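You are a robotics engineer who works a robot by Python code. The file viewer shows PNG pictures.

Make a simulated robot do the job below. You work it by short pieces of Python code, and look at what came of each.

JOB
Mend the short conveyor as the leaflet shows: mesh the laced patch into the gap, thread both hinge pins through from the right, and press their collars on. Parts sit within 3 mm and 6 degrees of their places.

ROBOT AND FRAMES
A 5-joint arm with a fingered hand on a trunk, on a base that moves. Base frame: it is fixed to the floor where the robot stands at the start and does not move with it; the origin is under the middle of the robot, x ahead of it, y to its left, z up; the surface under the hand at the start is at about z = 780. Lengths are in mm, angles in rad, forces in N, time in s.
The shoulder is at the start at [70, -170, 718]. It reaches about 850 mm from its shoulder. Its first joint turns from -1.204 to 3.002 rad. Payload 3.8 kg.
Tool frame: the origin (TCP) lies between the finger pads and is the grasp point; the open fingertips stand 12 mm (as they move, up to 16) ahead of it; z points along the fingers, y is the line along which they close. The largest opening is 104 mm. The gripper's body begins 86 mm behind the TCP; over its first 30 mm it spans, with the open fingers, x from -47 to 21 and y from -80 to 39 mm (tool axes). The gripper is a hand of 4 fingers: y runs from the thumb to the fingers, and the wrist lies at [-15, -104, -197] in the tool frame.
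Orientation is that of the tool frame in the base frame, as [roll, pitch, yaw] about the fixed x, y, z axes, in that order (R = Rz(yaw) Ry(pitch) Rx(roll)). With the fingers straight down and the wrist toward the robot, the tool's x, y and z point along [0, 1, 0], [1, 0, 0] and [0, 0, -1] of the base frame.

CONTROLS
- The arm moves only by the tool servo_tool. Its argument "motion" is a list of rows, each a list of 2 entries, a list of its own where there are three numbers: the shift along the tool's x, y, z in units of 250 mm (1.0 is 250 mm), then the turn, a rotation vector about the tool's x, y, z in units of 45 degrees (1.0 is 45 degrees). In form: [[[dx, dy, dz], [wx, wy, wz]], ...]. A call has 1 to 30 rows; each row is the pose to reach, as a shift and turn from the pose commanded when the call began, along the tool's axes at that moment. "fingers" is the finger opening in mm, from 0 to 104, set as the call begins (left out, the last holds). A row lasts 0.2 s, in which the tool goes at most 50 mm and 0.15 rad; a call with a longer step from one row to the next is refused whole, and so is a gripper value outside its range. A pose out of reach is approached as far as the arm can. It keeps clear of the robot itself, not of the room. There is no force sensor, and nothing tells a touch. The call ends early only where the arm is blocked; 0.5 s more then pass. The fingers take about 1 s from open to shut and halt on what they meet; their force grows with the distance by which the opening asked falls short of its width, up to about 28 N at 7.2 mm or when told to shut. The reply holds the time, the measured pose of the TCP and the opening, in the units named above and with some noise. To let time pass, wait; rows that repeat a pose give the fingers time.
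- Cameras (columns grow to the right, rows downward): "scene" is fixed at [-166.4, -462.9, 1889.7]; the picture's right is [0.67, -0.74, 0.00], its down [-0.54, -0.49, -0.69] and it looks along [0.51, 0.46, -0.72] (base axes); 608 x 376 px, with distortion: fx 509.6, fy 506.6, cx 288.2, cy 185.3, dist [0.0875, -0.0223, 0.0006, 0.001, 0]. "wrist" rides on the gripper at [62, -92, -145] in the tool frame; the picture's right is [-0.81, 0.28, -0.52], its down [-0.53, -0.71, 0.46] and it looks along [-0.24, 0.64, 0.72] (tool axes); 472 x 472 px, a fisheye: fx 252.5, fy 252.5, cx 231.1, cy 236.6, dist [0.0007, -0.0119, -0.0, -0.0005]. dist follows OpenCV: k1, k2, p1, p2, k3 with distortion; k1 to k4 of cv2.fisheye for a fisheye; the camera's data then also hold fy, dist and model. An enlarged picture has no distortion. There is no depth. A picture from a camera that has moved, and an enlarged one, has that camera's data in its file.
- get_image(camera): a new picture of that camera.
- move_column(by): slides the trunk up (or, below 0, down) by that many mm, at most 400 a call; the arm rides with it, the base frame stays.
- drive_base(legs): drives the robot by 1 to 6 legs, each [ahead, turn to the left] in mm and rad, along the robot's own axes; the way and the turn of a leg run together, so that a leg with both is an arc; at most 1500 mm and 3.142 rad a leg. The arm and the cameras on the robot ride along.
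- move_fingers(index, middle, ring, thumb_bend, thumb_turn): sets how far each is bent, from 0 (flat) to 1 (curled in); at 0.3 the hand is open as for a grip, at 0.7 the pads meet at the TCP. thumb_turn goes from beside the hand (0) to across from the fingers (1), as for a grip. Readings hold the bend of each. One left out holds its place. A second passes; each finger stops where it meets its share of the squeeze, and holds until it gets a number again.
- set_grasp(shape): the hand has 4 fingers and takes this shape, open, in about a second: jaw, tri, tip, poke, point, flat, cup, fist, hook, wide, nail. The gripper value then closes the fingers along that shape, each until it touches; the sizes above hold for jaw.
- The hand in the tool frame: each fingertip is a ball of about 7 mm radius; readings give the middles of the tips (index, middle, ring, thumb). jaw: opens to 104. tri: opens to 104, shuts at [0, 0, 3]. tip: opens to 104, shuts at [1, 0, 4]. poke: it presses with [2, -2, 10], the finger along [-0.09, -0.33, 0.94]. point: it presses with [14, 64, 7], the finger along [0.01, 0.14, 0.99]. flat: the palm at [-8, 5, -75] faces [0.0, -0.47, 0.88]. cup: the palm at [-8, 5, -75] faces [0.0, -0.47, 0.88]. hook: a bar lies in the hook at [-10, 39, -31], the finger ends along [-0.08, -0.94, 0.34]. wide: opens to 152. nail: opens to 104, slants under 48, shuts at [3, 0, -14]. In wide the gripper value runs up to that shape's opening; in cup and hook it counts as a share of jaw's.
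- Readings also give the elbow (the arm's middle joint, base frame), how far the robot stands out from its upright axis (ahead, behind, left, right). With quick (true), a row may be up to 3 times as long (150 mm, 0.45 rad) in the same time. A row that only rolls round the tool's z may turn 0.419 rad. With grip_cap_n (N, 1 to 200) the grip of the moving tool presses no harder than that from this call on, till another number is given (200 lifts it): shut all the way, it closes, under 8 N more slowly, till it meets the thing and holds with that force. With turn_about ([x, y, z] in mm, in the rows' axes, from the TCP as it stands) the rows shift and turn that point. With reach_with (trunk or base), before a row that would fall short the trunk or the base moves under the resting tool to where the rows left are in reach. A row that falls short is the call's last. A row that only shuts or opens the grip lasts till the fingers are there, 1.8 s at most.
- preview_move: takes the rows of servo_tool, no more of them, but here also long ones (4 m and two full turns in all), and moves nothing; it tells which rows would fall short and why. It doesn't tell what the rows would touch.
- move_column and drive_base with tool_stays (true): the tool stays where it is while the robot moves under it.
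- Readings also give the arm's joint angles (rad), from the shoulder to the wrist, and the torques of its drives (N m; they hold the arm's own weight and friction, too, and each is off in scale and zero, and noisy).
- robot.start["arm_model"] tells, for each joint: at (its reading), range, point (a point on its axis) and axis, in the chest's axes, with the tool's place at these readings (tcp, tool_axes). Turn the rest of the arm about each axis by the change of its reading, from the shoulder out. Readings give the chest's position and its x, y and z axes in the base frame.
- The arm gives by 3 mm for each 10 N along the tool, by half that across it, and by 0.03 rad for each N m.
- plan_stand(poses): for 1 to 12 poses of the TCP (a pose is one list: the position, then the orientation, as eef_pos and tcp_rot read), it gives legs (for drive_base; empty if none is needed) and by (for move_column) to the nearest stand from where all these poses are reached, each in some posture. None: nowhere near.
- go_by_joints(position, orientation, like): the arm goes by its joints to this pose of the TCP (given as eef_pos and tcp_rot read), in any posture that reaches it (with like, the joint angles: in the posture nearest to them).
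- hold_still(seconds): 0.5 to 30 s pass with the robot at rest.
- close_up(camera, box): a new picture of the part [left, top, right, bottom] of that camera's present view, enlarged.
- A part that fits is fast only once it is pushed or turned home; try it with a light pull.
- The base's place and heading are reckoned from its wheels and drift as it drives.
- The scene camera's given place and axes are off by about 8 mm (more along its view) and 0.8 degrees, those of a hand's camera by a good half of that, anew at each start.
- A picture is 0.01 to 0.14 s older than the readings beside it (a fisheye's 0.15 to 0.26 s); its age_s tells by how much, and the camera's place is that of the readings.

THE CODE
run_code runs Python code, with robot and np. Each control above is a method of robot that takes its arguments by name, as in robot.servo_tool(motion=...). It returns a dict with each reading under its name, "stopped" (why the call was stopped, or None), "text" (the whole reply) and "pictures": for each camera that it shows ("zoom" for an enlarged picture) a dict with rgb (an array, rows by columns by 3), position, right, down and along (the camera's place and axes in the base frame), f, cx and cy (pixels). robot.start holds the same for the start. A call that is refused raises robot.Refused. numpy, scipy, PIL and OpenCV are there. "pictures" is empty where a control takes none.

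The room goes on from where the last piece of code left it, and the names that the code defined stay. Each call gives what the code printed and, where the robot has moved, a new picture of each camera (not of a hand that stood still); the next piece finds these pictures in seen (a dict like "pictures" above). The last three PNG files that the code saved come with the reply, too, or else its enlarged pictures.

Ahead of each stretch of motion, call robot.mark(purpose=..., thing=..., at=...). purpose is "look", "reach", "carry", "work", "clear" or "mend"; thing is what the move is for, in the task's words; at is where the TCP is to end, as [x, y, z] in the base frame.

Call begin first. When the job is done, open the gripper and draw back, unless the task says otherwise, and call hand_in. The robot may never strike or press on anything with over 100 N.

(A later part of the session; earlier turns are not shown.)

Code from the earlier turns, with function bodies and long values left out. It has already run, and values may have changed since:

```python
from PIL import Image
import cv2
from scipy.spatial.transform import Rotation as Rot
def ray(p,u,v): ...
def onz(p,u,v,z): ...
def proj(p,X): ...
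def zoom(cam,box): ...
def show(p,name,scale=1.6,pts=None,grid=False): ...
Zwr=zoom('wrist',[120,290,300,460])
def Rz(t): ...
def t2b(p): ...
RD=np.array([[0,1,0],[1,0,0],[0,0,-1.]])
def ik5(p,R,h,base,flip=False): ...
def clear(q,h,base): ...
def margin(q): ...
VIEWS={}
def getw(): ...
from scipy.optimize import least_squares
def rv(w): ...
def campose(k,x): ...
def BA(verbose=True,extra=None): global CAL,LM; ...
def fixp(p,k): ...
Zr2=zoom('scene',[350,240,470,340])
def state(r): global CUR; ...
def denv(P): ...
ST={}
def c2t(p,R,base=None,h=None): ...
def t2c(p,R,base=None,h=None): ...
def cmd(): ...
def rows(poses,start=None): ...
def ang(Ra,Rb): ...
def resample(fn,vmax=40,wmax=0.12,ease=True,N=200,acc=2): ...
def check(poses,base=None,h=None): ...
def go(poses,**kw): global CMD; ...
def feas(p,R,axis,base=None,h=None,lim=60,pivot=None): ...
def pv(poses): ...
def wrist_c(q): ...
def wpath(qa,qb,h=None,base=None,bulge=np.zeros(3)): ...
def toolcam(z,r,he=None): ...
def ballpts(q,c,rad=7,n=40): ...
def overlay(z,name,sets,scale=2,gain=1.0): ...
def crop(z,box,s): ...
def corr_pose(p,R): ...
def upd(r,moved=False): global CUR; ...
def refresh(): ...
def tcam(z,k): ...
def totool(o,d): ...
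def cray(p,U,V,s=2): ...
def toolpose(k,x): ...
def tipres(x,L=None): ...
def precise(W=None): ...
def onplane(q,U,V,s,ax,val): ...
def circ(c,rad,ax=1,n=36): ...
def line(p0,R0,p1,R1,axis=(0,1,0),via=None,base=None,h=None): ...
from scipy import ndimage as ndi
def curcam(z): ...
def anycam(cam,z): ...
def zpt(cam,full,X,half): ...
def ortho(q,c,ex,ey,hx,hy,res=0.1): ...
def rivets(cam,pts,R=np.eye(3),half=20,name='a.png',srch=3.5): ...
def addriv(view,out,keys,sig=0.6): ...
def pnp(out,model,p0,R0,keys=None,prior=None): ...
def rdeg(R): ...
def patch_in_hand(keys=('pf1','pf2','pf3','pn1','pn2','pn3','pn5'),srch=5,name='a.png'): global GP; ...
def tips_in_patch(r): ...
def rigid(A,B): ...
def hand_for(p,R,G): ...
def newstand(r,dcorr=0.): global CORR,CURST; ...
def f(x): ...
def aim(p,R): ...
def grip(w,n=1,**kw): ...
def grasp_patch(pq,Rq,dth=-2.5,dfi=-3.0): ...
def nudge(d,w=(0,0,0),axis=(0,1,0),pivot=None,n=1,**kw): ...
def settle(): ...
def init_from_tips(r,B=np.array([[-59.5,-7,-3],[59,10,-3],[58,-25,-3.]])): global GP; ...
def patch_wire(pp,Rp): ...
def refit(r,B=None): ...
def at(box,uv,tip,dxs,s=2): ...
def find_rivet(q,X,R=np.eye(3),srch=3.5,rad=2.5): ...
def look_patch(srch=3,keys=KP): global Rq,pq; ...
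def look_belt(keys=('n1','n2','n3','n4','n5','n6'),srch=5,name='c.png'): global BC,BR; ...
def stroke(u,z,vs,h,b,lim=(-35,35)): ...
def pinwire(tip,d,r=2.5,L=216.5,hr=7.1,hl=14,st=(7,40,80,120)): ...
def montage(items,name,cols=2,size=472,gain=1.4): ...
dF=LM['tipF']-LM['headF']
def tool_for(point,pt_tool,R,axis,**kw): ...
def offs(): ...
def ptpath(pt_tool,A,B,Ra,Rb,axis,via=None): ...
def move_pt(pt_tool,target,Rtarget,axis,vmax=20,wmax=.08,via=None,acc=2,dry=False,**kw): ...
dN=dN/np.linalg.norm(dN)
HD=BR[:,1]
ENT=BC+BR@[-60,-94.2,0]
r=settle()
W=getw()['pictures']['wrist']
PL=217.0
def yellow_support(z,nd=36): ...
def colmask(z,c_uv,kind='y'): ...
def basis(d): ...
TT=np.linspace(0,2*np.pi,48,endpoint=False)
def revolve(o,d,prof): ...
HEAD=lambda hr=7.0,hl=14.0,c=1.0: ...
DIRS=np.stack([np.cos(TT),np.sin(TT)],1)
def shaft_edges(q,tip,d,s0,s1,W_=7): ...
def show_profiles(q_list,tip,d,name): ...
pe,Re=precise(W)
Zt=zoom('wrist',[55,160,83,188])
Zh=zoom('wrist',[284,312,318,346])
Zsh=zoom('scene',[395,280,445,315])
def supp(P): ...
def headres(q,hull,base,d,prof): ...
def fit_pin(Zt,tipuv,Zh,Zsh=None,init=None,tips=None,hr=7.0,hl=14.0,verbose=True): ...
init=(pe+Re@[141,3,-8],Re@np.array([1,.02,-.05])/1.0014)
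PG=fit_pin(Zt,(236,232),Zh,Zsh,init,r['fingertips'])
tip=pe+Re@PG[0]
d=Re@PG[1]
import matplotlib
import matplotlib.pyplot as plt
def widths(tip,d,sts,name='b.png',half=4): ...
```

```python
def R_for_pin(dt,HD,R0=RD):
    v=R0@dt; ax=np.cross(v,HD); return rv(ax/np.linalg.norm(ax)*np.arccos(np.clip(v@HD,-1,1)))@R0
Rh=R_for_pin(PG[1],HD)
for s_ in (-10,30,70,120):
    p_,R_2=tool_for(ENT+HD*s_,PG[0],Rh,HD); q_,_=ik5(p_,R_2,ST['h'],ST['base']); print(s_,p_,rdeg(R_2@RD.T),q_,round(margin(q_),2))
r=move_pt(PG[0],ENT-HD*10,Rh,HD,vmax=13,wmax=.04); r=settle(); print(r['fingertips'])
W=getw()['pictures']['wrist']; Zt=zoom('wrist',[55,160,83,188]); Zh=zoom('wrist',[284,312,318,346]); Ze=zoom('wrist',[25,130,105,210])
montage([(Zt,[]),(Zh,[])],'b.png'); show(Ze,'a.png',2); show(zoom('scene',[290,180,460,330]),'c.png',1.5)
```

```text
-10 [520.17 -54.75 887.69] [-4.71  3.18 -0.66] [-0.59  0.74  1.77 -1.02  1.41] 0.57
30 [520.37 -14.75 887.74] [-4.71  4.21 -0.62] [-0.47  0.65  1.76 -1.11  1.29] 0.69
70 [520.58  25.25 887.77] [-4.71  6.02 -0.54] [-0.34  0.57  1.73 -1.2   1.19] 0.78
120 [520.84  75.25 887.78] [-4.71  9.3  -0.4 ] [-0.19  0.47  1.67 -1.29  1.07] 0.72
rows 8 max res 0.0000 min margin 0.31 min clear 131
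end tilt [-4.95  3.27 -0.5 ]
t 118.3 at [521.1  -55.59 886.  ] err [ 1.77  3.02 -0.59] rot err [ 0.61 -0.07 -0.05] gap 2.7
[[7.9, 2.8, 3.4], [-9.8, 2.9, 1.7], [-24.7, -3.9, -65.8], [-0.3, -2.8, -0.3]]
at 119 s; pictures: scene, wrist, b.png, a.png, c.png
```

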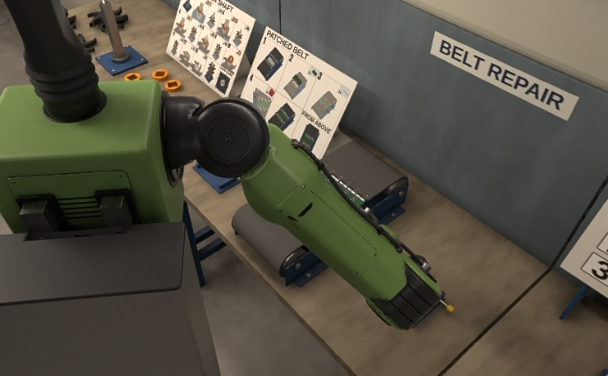

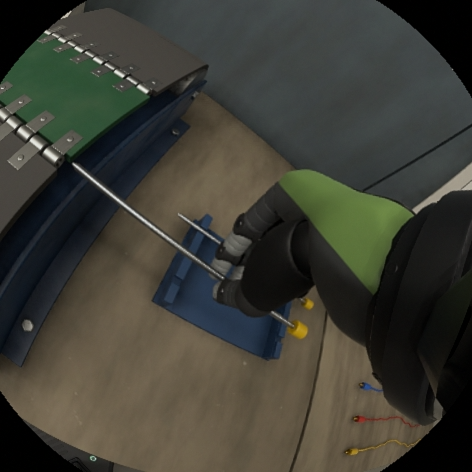

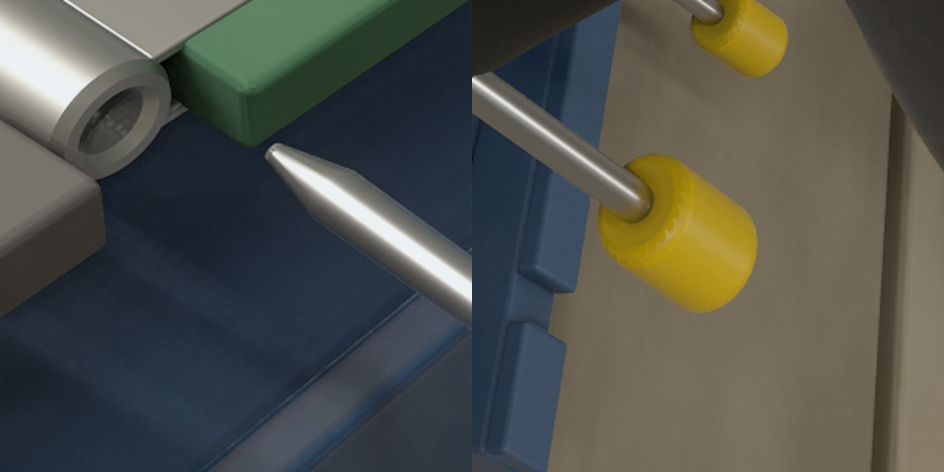

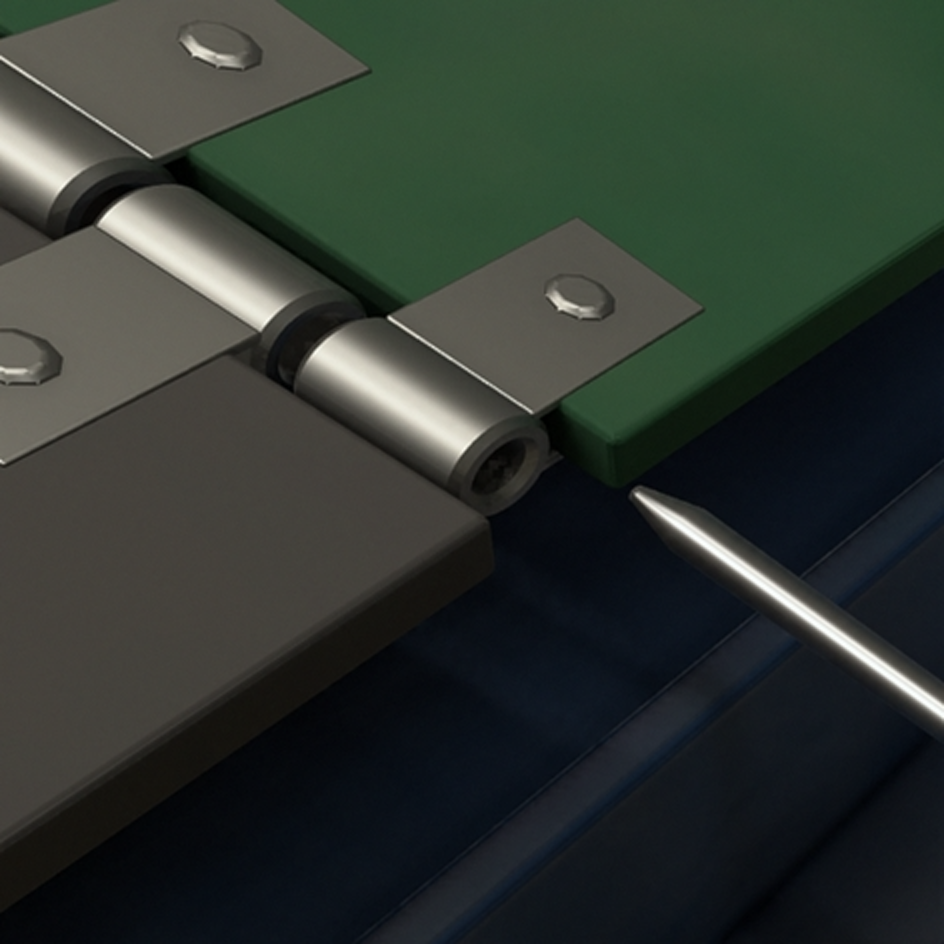

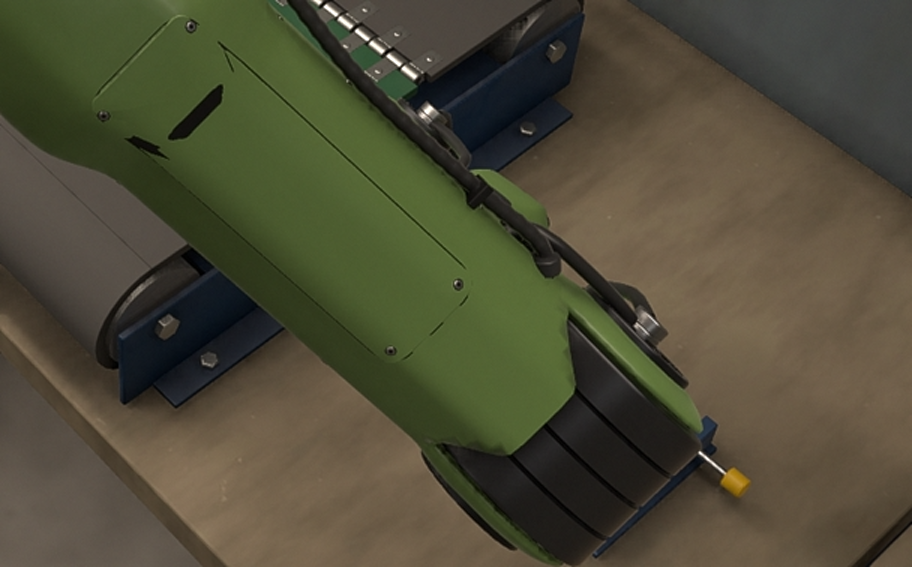

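```python
pe,Re=precise(W); init=(pe+Re@PG[0],Re@PG[1])
PG=fit_pin(Zt,(273,151),Zh,None,init)
tip=pe+Re@PG[0]; d=Re@PG[1]; o=widths(tip,d,(14,35,60,90,115,205))
z=zoom('wrist',[195,245,255,305]); q=toolcam(z,None); overlay(z,'a.png',[(q,sum([ballpts(q,c,rr) for c,rr in zip(r['fingertips'],(6.5,6.5,6.5,7.6))],[]),(255,0,255))],gain=1.6)
```

```text
tip(tool) [135.4   -0.65 -20.37] dir deg y,z [ 0.02 -8.21] at grip [ 0.   -0.7  -0.75] sd tip [2.04 1.5  3.27] nuis [-0. -0.  0.  0.  0.] cost 1.9
14 edges -2.43 2.07 width 4.501 centre -0.18
35 edges -2.44 2.01 width 4.444 centre -0.22
60 edges -2.39 2.34 width 4.738 centre -0.02
90 edges -2.29 1.94 width 4.235 centre -0.18
115 edges -2.50 2.50 width 5.000 centre -0.00
205 edges -2.52 2.55 width 5.074 centre 0.01
at 119 s; pictures: b.png, a.png
```

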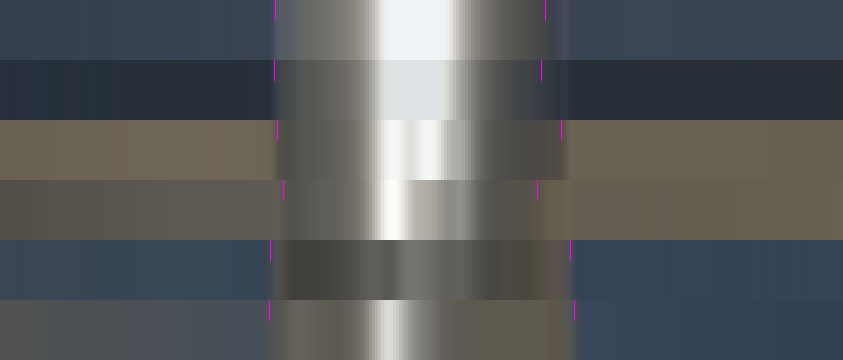

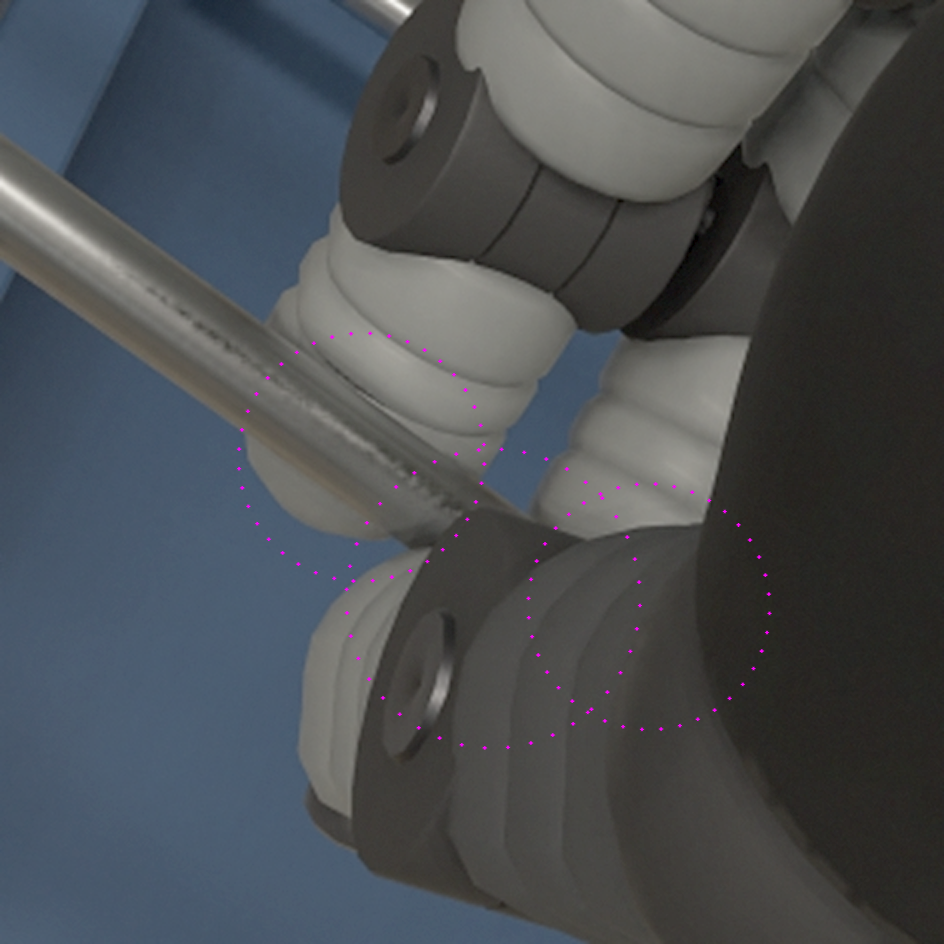

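```python
print(r['fingertips'],r['finger_gap'],r['bend'])
r=settle(); print(r['fingertips'],r['finger_gap'],r['bend'])
z=zoom('wrist',[195,245,255,305]); q=toolcam(z,None); overlay(z,'a.png',[(q,sum([ballpts(q,c,rr) for c,rr in zip(r['fingertips'],(6.5,6.5,6.5,7.6))],[]),(255,0,255))],gain=1.6)
Zt=zoom('wrist',[55,160,83,188]); Zh=zoom('wrist',[284,312,318,346]); montage([(Zt,[]),(Zh,[])],'b.png')
```

```text
[[7.9, 2.8, 3.4], [-9.8, 2.9, 1.7], [-24.7, -3.9, -65.8], [-0.3, -2.8, -0.3]] 3.0 [0.71, 0.71, 1.0, 0.69, 1.0]
[[9.2, 3.4, 4.4], [-9.2, 3.6, 4.3], [-25.1, -6.7, -56.4], [0.6, -6.9, 2.9]] 0.0 [0.7, 0.71, 0.95, 0.7, 1.0]
at 119 s; pictures: scene, wrist, a.png, b.png
```

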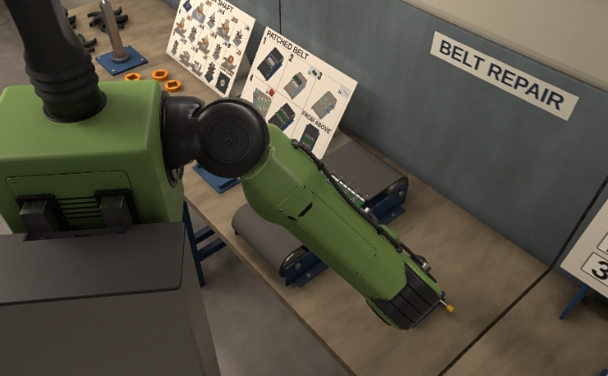

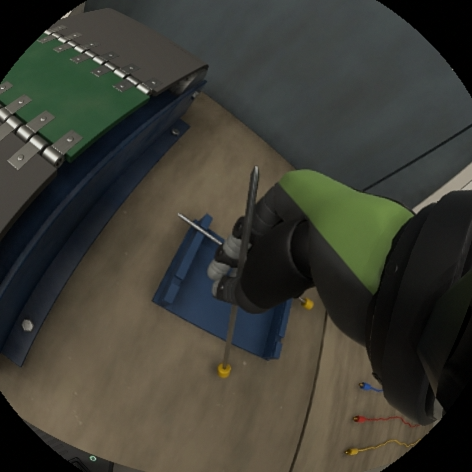

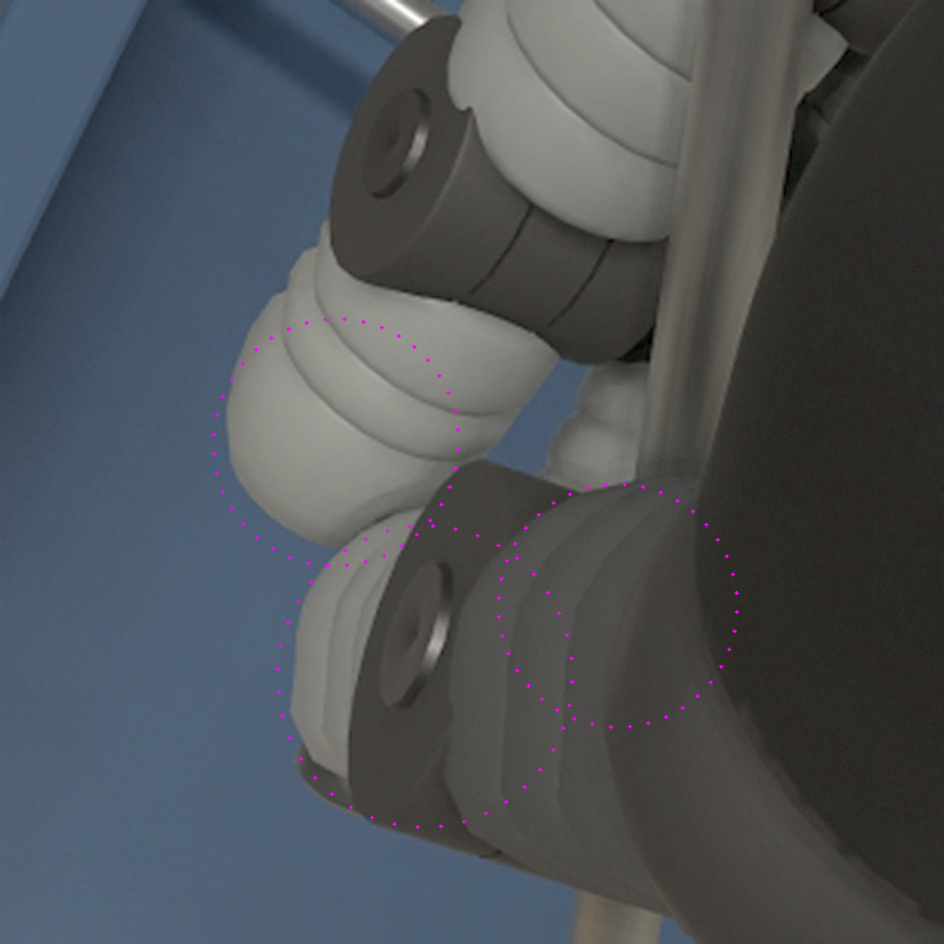

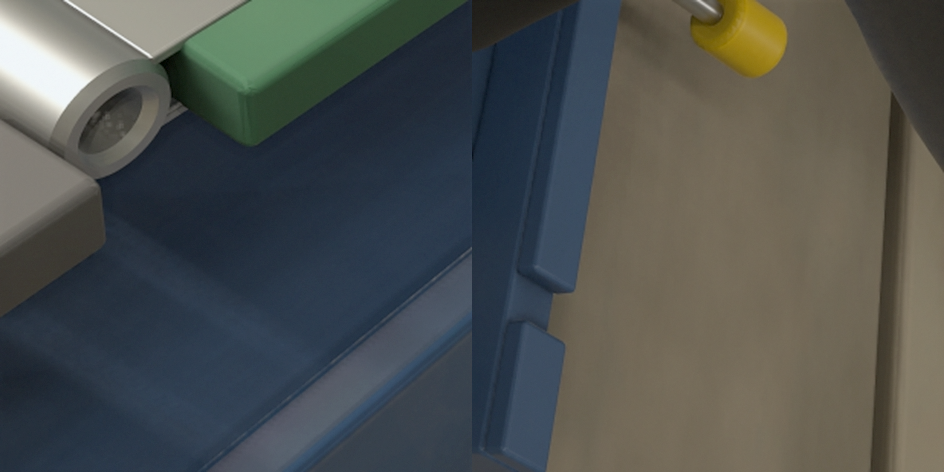

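```python
W=getw()['pictures']['wrist']; Zt=zoom('wrist',[238,150,274,186]); Zh=zoom('wrist',[207,353,241,387]); montage([(Zt,[]),(Zh,[])],'b.png'); show(W,'a.png',2)
show(zoom('scene',[340,220,480,340]),'c.png',1.5)
```

```text
at 119 s; pictures: b.png, a.png, c.png
```

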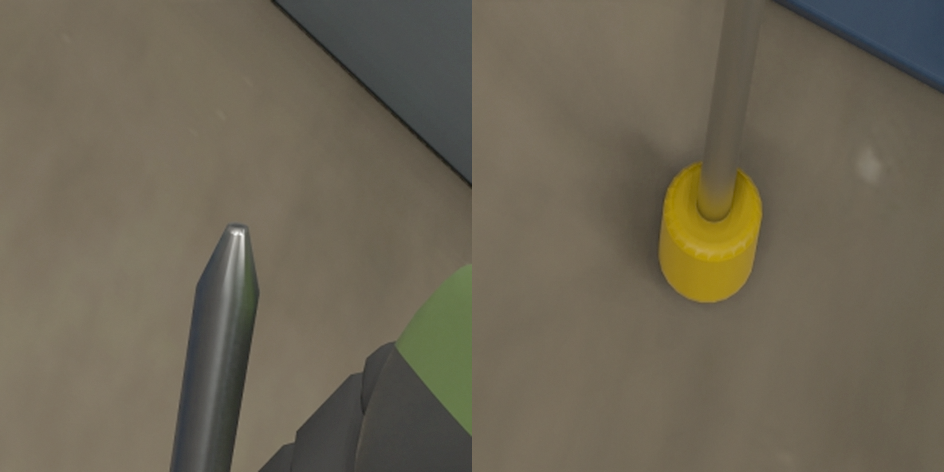

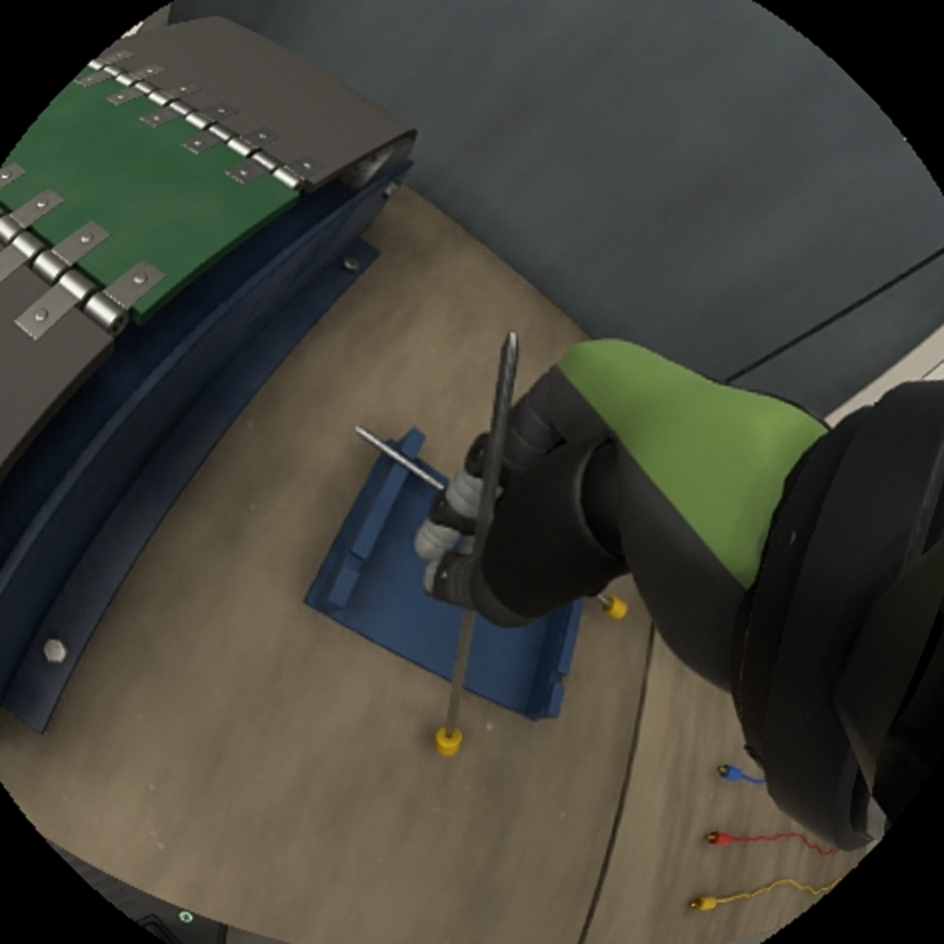

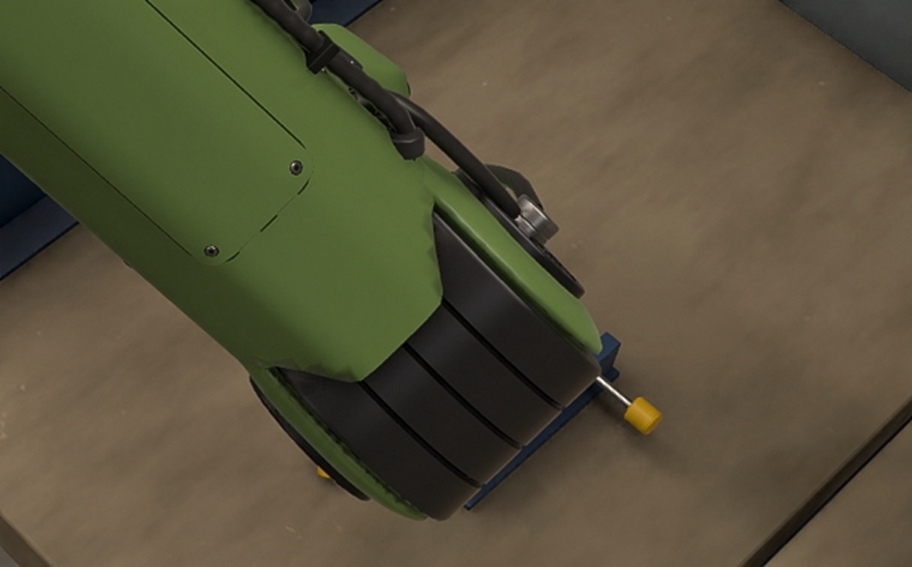

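```python
pe,Re=precise(W); qh=curcam(Zh); H0=onz(qh,238,232,788.5); print(H0)
o_,dr=ray(curcam(Zt),237,230)
# tip on its ray at 224 from the head centre
b_=(o_-H0)@dr; t_=-b_-np.sqrt(b_**2-((o_-H0)@(o_-H0)-224**2)); tip=o_+dr*t_; d=(tip-H0)/224; print(tip,d)
tt,dt=fit_pin(Zt,(237,230),Zh,None,(tip,d)); tip=pe+Re@tt; d=Re@dt; print(tip,d,'head',tip-d*224)
for s_ in range(60,120,10): print(224-s_,tt-dt*s_)
print('flange',[onz(curcam(W),u/2,v/2,784) for u,v in ((45,730),(378,255))],'rack',[onz(curcam(W),u/2,v/2,785) for u,v in ((305,600),(535,718))])
```

```text
[ 475.41 -139.64  788.5 ]
[548.27 -15.41 960.06] [0.33 0.55 0.77]
tip(tool) [ 37.68  14.9  -82.77] dir deg y,z [ 13.91 -47.77] at grip [  0.    -3.55 -19.4 ] sd tip [13.73  3.69  9.27] nuis [ 0.2  -0.07  0.    0.    0.  ] cost 4.6
[540.33 -13.28 965.42] [0.29 0.56 0.78] head [ 475.14 -137.88  791.05]
164 [  7.94   0.34 -32.75]
154 [  2.98  -2.09 -24.41]
144 [ -1.98  -4.52 -16.07]
134 [-6.94 -6.95 -7.73]
124 [-11.89  -9.38   0.61]
114 [-16.85 -11.8    8.95]
flange [array([384.14,  50.16, 784.  ]), array([776.88,  50.37, 784.  ])] rack [array([511.24, -33.88, 785.  ]), array([ 510.96, -199.53,  785.  ])]
at 119 s; pictures: none, as the robot has not moved
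```

```python
import inspect
r=getw(); W=r['pictures']['wrist']; S=robot.get_image(camera='scene')['pictures']['scene']
show(W,'w.png',2); show(S,'s.png',1.6)
print({k:v for k,v in r.items() if k not in('pictures','text')})
```

```text
{'stopped': None, 'taken': ''}
at 119 s; pictures: w.png, s.png
```

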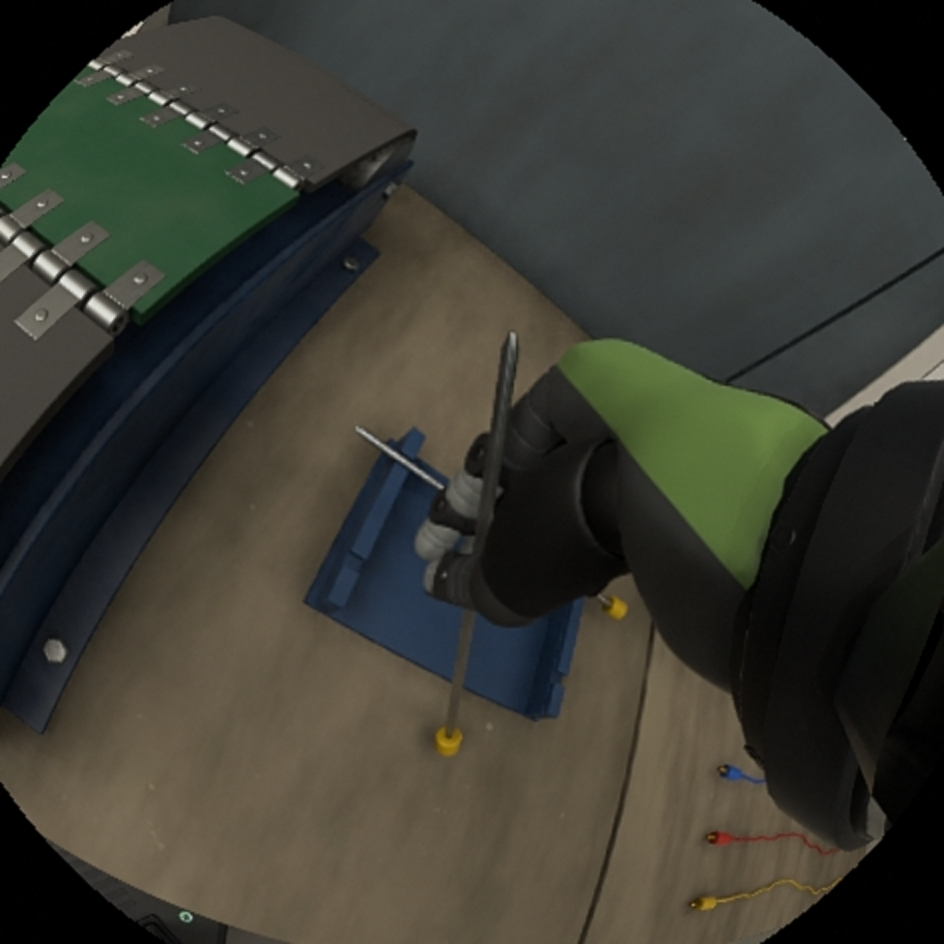

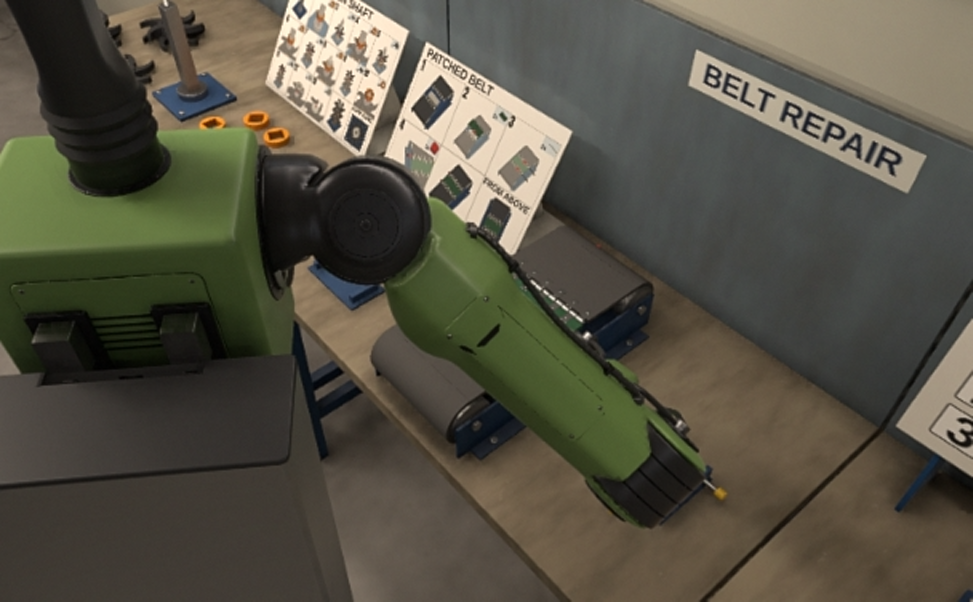

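```python
for h in (1457.4,1420,1380):
  for u in (430,450,470):
    o=[]
    for v in (-60,-100):
        f=feas(np.array([u,v,793.]),RD,(0,1,0),h=h)
        o.append((v,round(np.degrees(f[2]),1),round(margin(f[3]),2),round(clear(f[3],h,ST['base']))) if f else None)
    print(h,u,o)
print('hinges')
for h in (1457.4,1420,1380):
  for u in (521,641):
    o=[]
    for v in (-60,0,70):
        f=feas(np.array([u,v,880.]),RD,(0,1,0),h=h)
        o.append((v,round(np.degrees(f[2]),1),round(margin(f[3]),2),round(clear(f[3],h,ST['base']))) if f else None)
    print(h,u,o)
print(CUR['fingertips'],CUR['bend'])
```

```text
1457.4 430 [(-60, np.float64(12.4), np.float64(0.58), 78), (-100, np.float64(11.9), np.float64(0.5), 88)]
1457.4 450 [(-60, np.float64(11.0), np.float64(0.61), 77), (-100, np.float64(10.4), np.float64(0.53), 88)]
1457.4 470 [(-60, np.float64(9.6), np.float64(0.64), 76), (-100, np.float64(9.0), np.float64(0.56), 87)]
1420 430 [(-60, np.float64(11.4), np.float64(0.5), 78), (-100, np.float64(11.2), np.float64(0.41), 88)]
1420 450 [(-60, np.float64(9.9), np.float64(0.52), 77), (-100, np.float64(9.7), np.float64(0.43), 87)]
1420 470 [(-60, np.float64(8.4), np.float64(0.55), 76), (-100, np.float64(8.2), np.float64(0.46), 87)]
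1380 430 [(-60, np.float64(10.2), np.float64(0.41), 77), (-100, np.float64(10.5), np.float64(0.3), 88)]
1380 450 [(-60, np.float64(8.6), np.float64(0.44), 76), (-100, np.float64(9.0), np.float64(0.33), 87)]
1380 470 [(-60, np.float64(7.1), np.float64(0.46), 75), (-100, np.float64(7.5), np.float64(0.35), 87)]
hinges
1457.4 521 [(-60, np.float64(3.0), np.float64(0.52), 137), (0, np.float64(3.8), np.float64(0.69), 98), (70, np.float64(6.8), np.float64(0.84), 64)]
1457.4 641 [(-60, np.float64(-5.0), np.float64(0.77), 126), (0, np.float64(-3.8), np.float64(0.92), 95), (70, np.float64(-0.6), np.float64(0.97), 61)]
1420 521 [(-60, np.float64(1.6), np.float64(0.42), 135), (0, np.float64(1.8), np.float64(0.63), 97), (70, np.float64(4.7), np.float64(0.69), 63)]
1420 641 [(-60, np.float64(-6.7), np.float64(0.67), 123), (0, np.float64(-6.0), np.float64(0.85), 93), (70, np.float64(-2.9), np.float64(0.99), 59)]
1380 521 [(-60, np.float64(0.1), np.float64(0.3), 133), (0, np.float64(-0.7), np.float64(0.5), 96), (70, np.float64(2.2), np.float64(0.55), 62)]
1380 641 [(-60, np.float64(-8.5), np.float64(0.55), 120), (0, np.float64(-8.5), np.float64(0.77), 92), (70, np.float64(-5.6), np.float64(0.88), 57)]
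[[9.2, 3.4, 4.4], [-9.2, 3.6, 4.3], [-25.1, -6.7, -56.4], [0.6, -6.9, 2.9]] [0.7, 0.71, 0.95, 0.7, 1.0]
at 119 s; pictures: none, as the robot has not moved
```

```python
for h in (1480,1457.4,1400,1340):
  for u in (430,470,490):
    o=[]
    for v in (-20,-60,-100,-150):
        f=feas(np.array([u,v,793.]),RD,(0,0,1),h=h)
        o.append((v,round(np.degrees(f[2]),1),round(margin(f[3]),2)) if f else None)
    print(h,u,[tuple(float(y) for y in x) if x else None for x in o])
```

```text
1480 430 [(-20.0, 37.5, 0.61), (-60.0, 38.1, 0.55), (-100.0, 39.0, 0.5), (-150.0, 40.2, 0.45)]
1480 470 [(-20.0, 32.0, 0.69), (-60.0, 32.2, 0.62), (-100.0, 32.8, 0.57), (-150.0, 33.8, 0.53)]
1480 490 [(-20.0, 28.9, 0.73), (-60.0, 28.8, 0.66), (-100.0, 29.2, 0.61), (-150.0, 29.9, 0.56)]
1457.4 430 [(-20.0, 38.2, 0.56), (-60.0, 39.5, 0.49), (-100.0, 41.5, 0.43), (-150.0, 43.9, 0.38)]
1457.4 470 [(-20.0, 32.3, 0.63), (-60.0, 33.3, 0.56), (-100.0, 35.0, 0.5), (-150.0, 37.3, 0.45)]
1457.4 490 [(-20.0, 29.0, 0.67), (-60.0, 29.7, 0.6), (-100.0, 31.2, 0.54), (-150.0, 33.4, 0.48)]
1400 430 [(-20.0, 41.1, 0.42), (-60.0, 46.0, 0.33), (-100.0, 51.9, 0.26), (-150.0, 58.3, 0.19)]
1400 470 [(-20.0, 33.9, 0.49), (-60.0, 38.7, 0.4), (-100.0, 45.1, 0.32), (-150.0, 51.9, 0.25)]
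1400 490 [(-20.0, 29.5, 0.53), (-60.0, 34.1, 0.44), (-100.0, 40.6, 0.36), (-150.0, 47.8, 0.29)]
1340 430 [(-20.0, 50.3, 0.27), None, None, (-150.0, -50.9, 0.34)]
1340 470 [(-20.0, 40.9, 0.33), (-60.0, 59.7, 0.19), (-100.0, -48.8, 0.44), (-150.0, -38.1, 0.31)]
1340 490 [(-20.0, 33.9, 0.38), (-60.0, 54.7, 0.23), (-100.0, -40.0, 0.51), (-150.0, -31.7, 0.3)]
at 119 s; pictures: none, as the robot has not moved
```

```python
p0,R0=cmd(); RP=np.array([-4,-3,-6.])
A=p0+R0@RP
yawf=np.radians(14); Rf=Rz(yawf)@RD
B=np.array([450,-64,801.5])
wv=Rot.from_matrix(R0.T@Rf).as_rotvec()
def fn(s):
    a=1-(1-s)**1.6
    P=np.array([A[0]+(B[0]-A[0])*a,A[1]+(B[1]-A[1])*a+10*np.sin(np.pi*a)*0.5,A[2]+(B[2]-A[2])*s])
    Rr=R0@rv(wv*a)
    return tool_for(P,RP,Rr,Rz(yawf*a)@np.array([0,1,0.]))
path=resample(fn,11,0.05,N=40,acc=2); check(path)
H=np.array([475,-139,788.]); L=np.linalg.norm(A-H)
for p,R in path:
    P=p+R@RP; d=(P-H)[:2]; d/=np.linalg.norm(d); hz=np.sqrt(L*L-(P[2]-H[2])**2); H[:2]=P[:2]-d*hz
    print(np.round(p,0),np.round(H,0),round(np.degrees(np.arctan2(-d[0],d[1])),1),np.round(H+(P-H)/L*224,0))
print(rdeg(path[-1][1]@Rf.T)); pv(path)
```

```text
rows 13 max res 0.0000 min margin 0.53 min clear 89
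[517. -58. 885.] [ 474. -141.  788.] -27.1 [541. -11. 957.]
[512. -57. 880.] [ 471. -147.  788.] -23.9 [534.  -6. 950.]
[504. -56. 873.] [ 468. -155.  788.] -19.2 [523.   2. 938.]
[496. -55. 866.] [ 467. -162.  788.] -14.8 [512.   8. 926.]
[489. -54. 858.] [ 465. -169.  788.] -10.9 [500.  13. 913.]
[481. -54. 850.] [ 464. -176.  788.] -7.3 [489.  17. 900.]
[474. -55. 842.] [ 464. -181.  788.] -4.1 [478.  19. 887.]
[468. -56. 833.] [ 464. -187.  788.] -1.1 [468.  21. 872.]
[462. -57. 824.] [ 464. -191.  788.] 1.5 [458.  22. 858.]
[457. -58. 815.] [ 464. -195.  788.] 3.7 [450.  22. 842.]
[453. -59. 805.] [ 465. -198.  788.] 5.4 [444.  22. 826.]
[451. -60. 798.] [ 465. -199.  788.] 6.1 [441.  22. 815.]
[451. -60. 795.] [ 465. -199.  788.] 6.2 [441.  22. 810.]
[-2.01  8.07  0.  ]
preview: every row is in reach
at 119 s; pictures: scene, wrist
```

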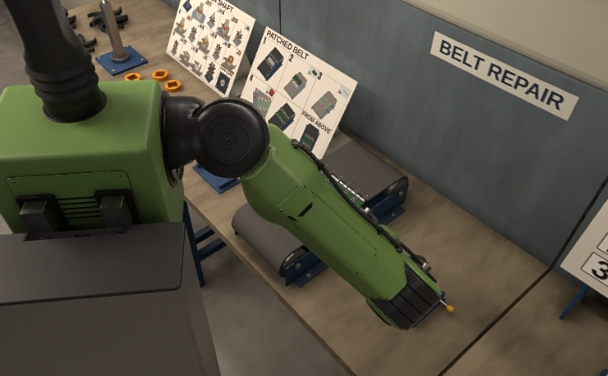

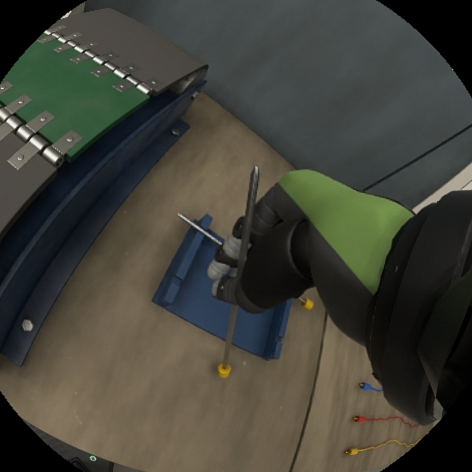

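```python
yawf=np.radians(18); Rf=Rz(yawf)@RD
B=np.array([440,-64,801.5])
wv=Rot.from_matrix(R0.T@Rf).as_rotvec()
def fn(s):
    a=1-(1-s)**2.8
    P=np.array([A[0]+(B[0]-A[0])*a,A[1]+(B[1]-A[1])*a+8*np.sin(np.pi*a),A[2]+(B[2]-A[2])*s])
    Rr=R0@rv(wv*a)
    return tool_for(P,RP,Rr,Rz(yawf*a)@np.array([0,1,0.]))
path=resample(fn,11,0.05,N=40,acc=2); check(path)
H=np.array([475,-139,788.]); L=np.linalg.norm(A-H)
for p,R in path:
    P=p+R@RP; d=(P-H)[:2]; d/=np.linalg.norm(d); hz=np.sqrt(L*L-(P[2]-H[2])**2); H[:2]=P[:2]-d*hz
print(np.round(p,0),np.round(H,0),round(np.degrees(np.arctan2(-d[0],d[1])),1),np.round(H+(P-H)/L*224,0))
print(rdeg(path[-1][1]@Rf.T))
robot.mark(purpose='mend',thing='hinge pin',at=[float(x) for x in t2b(path[-1][0])])
r=go(path[:-2]); r=settle()
W=getw()['pictures']['wrist']; print(precise(W)[0]); show(W,'w.png',2)
```

```text
rows 15 max res 0.0000 min margin 0.47 min clear 89
[441. -60. 795.] [ 474. -196.  788.] 14.5 [418.  20. 810.]
[-2.5   7.71  0.  ]
t 122.5 at [441.8  -54.94 803.9 ] err [ 0.89  4.58 -0.4 ] rot err [ 0.1  -0.11  0.13] gap 0.0
[442.72 -55.66 804.85]
at 123 s; pictures: scene, wrist, w.png
```

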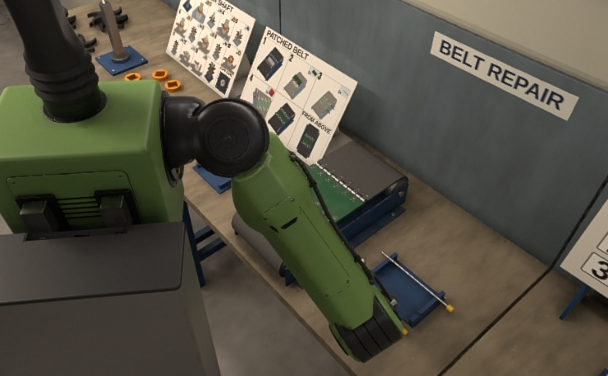

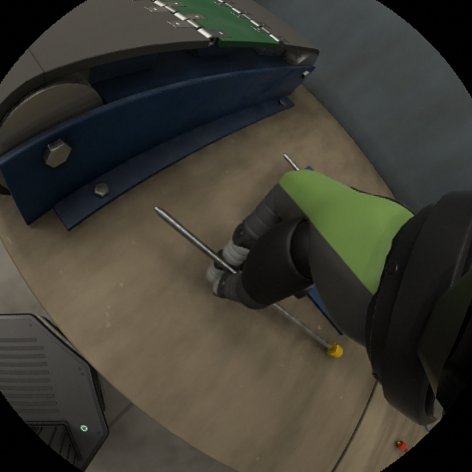

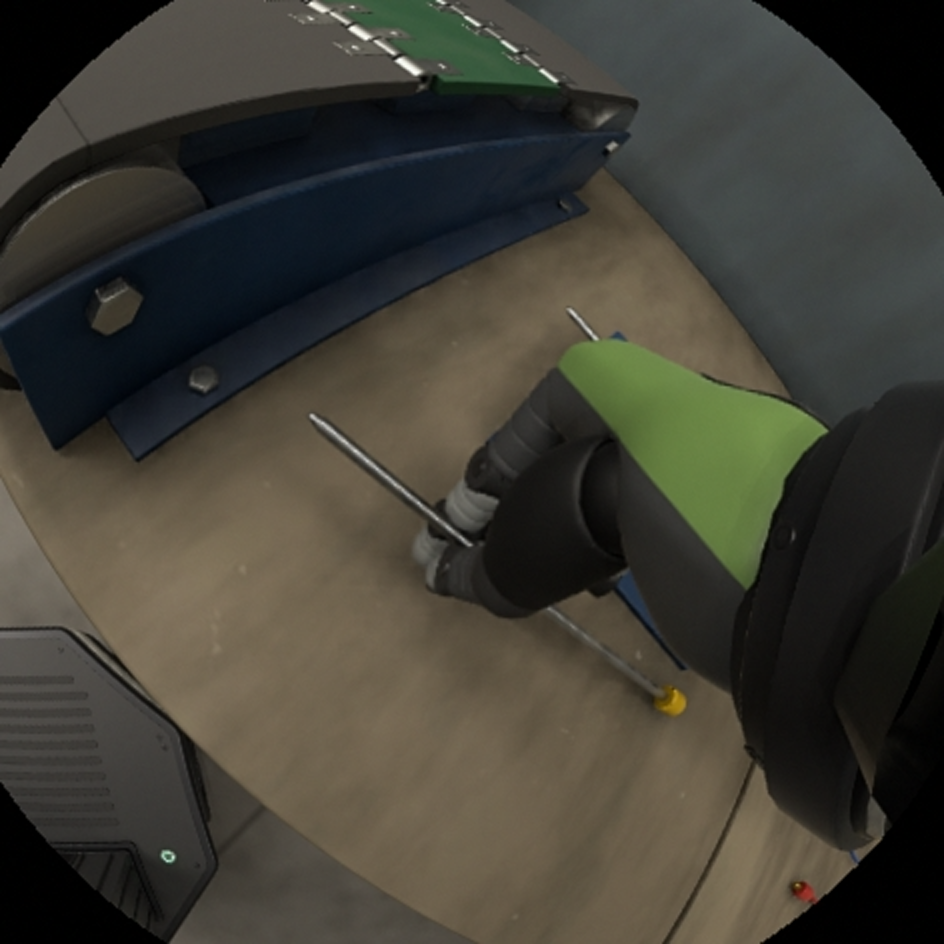

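```python
pe,Re,p0,R0=offs(); ax=Rz(yawf)@np.array([0,1,0.])
r=nudge([0,0,794.3-pe[2]],axis=ax,n=2)
r=grip(9,n=2); r=settle()
W=getw()['pictures']['wrist']; print(precise(W)[0]); show(W,'w.png',2)
z=zoom('wrist',[185,235,265,315]); show(z,'z.png',1.5)
```

```text
slack turn 0.1
t 123.9 at [442.42 -55.77 795.4 ] err [1.5  3.71 1.65] rot err [ 0.13 -0.2   0.12] gap 0.0
t 125.3 gap 8.2 tri [[8.6, 12.2, 3.7], [-7.4, 10.8, 4.0], [-25.4, -7.5, -55.9], [0.0, -11.9, 2.9]] [0.66, 0.67, 0.95, 0.67, 1.0] None
[443.1  -55.18 795.83]
at 126 s; pictures: scene, wrist, w.png, z.png
```

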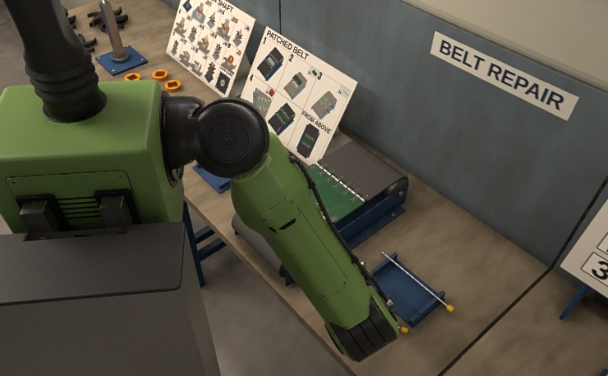

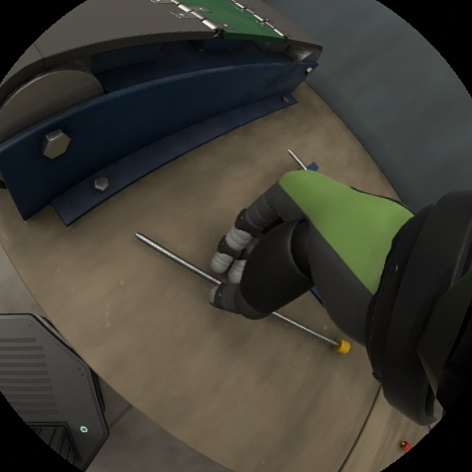

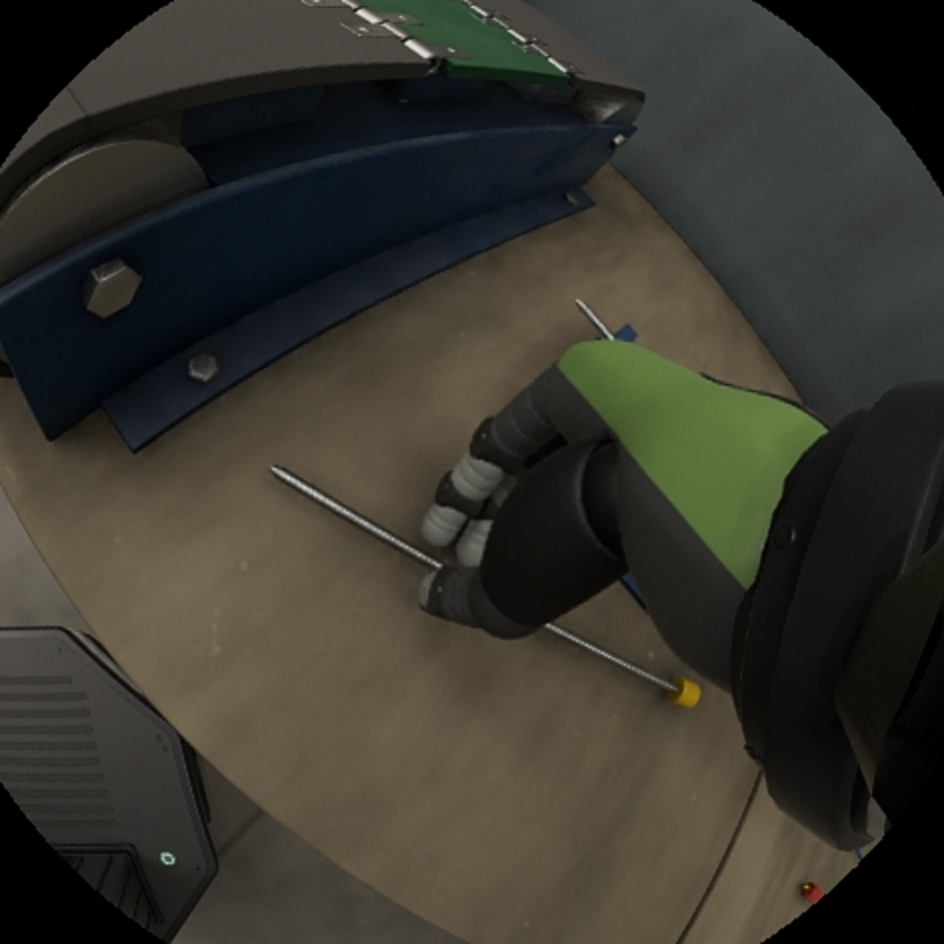

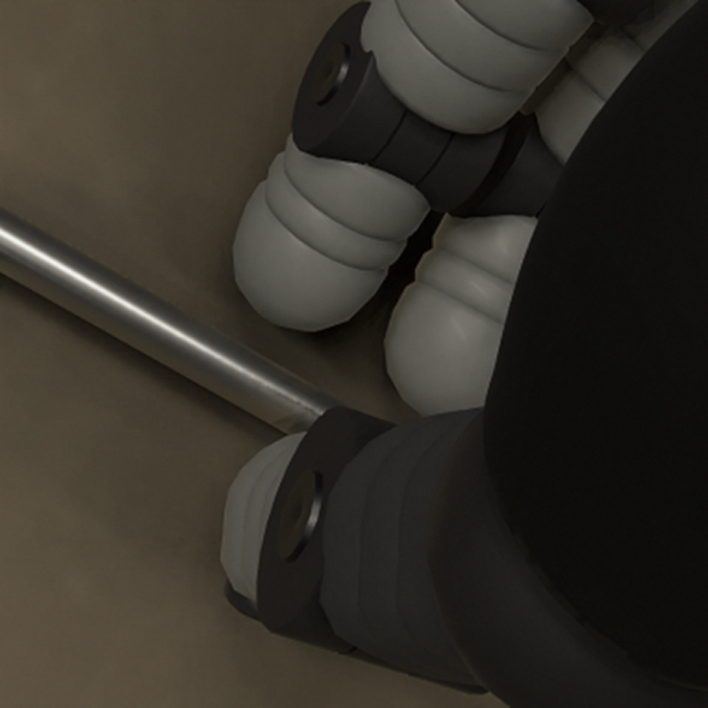

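```python
Zt=zoom('wrist',[124,221,152,249]); Zh=zoom('wrist',[326,330,360,364])
Sf=robot.get_image(camera='scene')['pictures']['scene']
Zs=zoom('scene',[385,318,425,343])
montage([(Zt,[]),(Zh,[])],'m.png'); show(Zs,'zs.png',1)
q=curcam(W)
print(onz(q,136.5,234.5,783),onz(q,342.5,346.5,787.5))
```

```text
[420.09  15.17 783.  ] [ 491.28 -198.33  787.5 ]
at 126 s; pictures: m.png, zs.png
```

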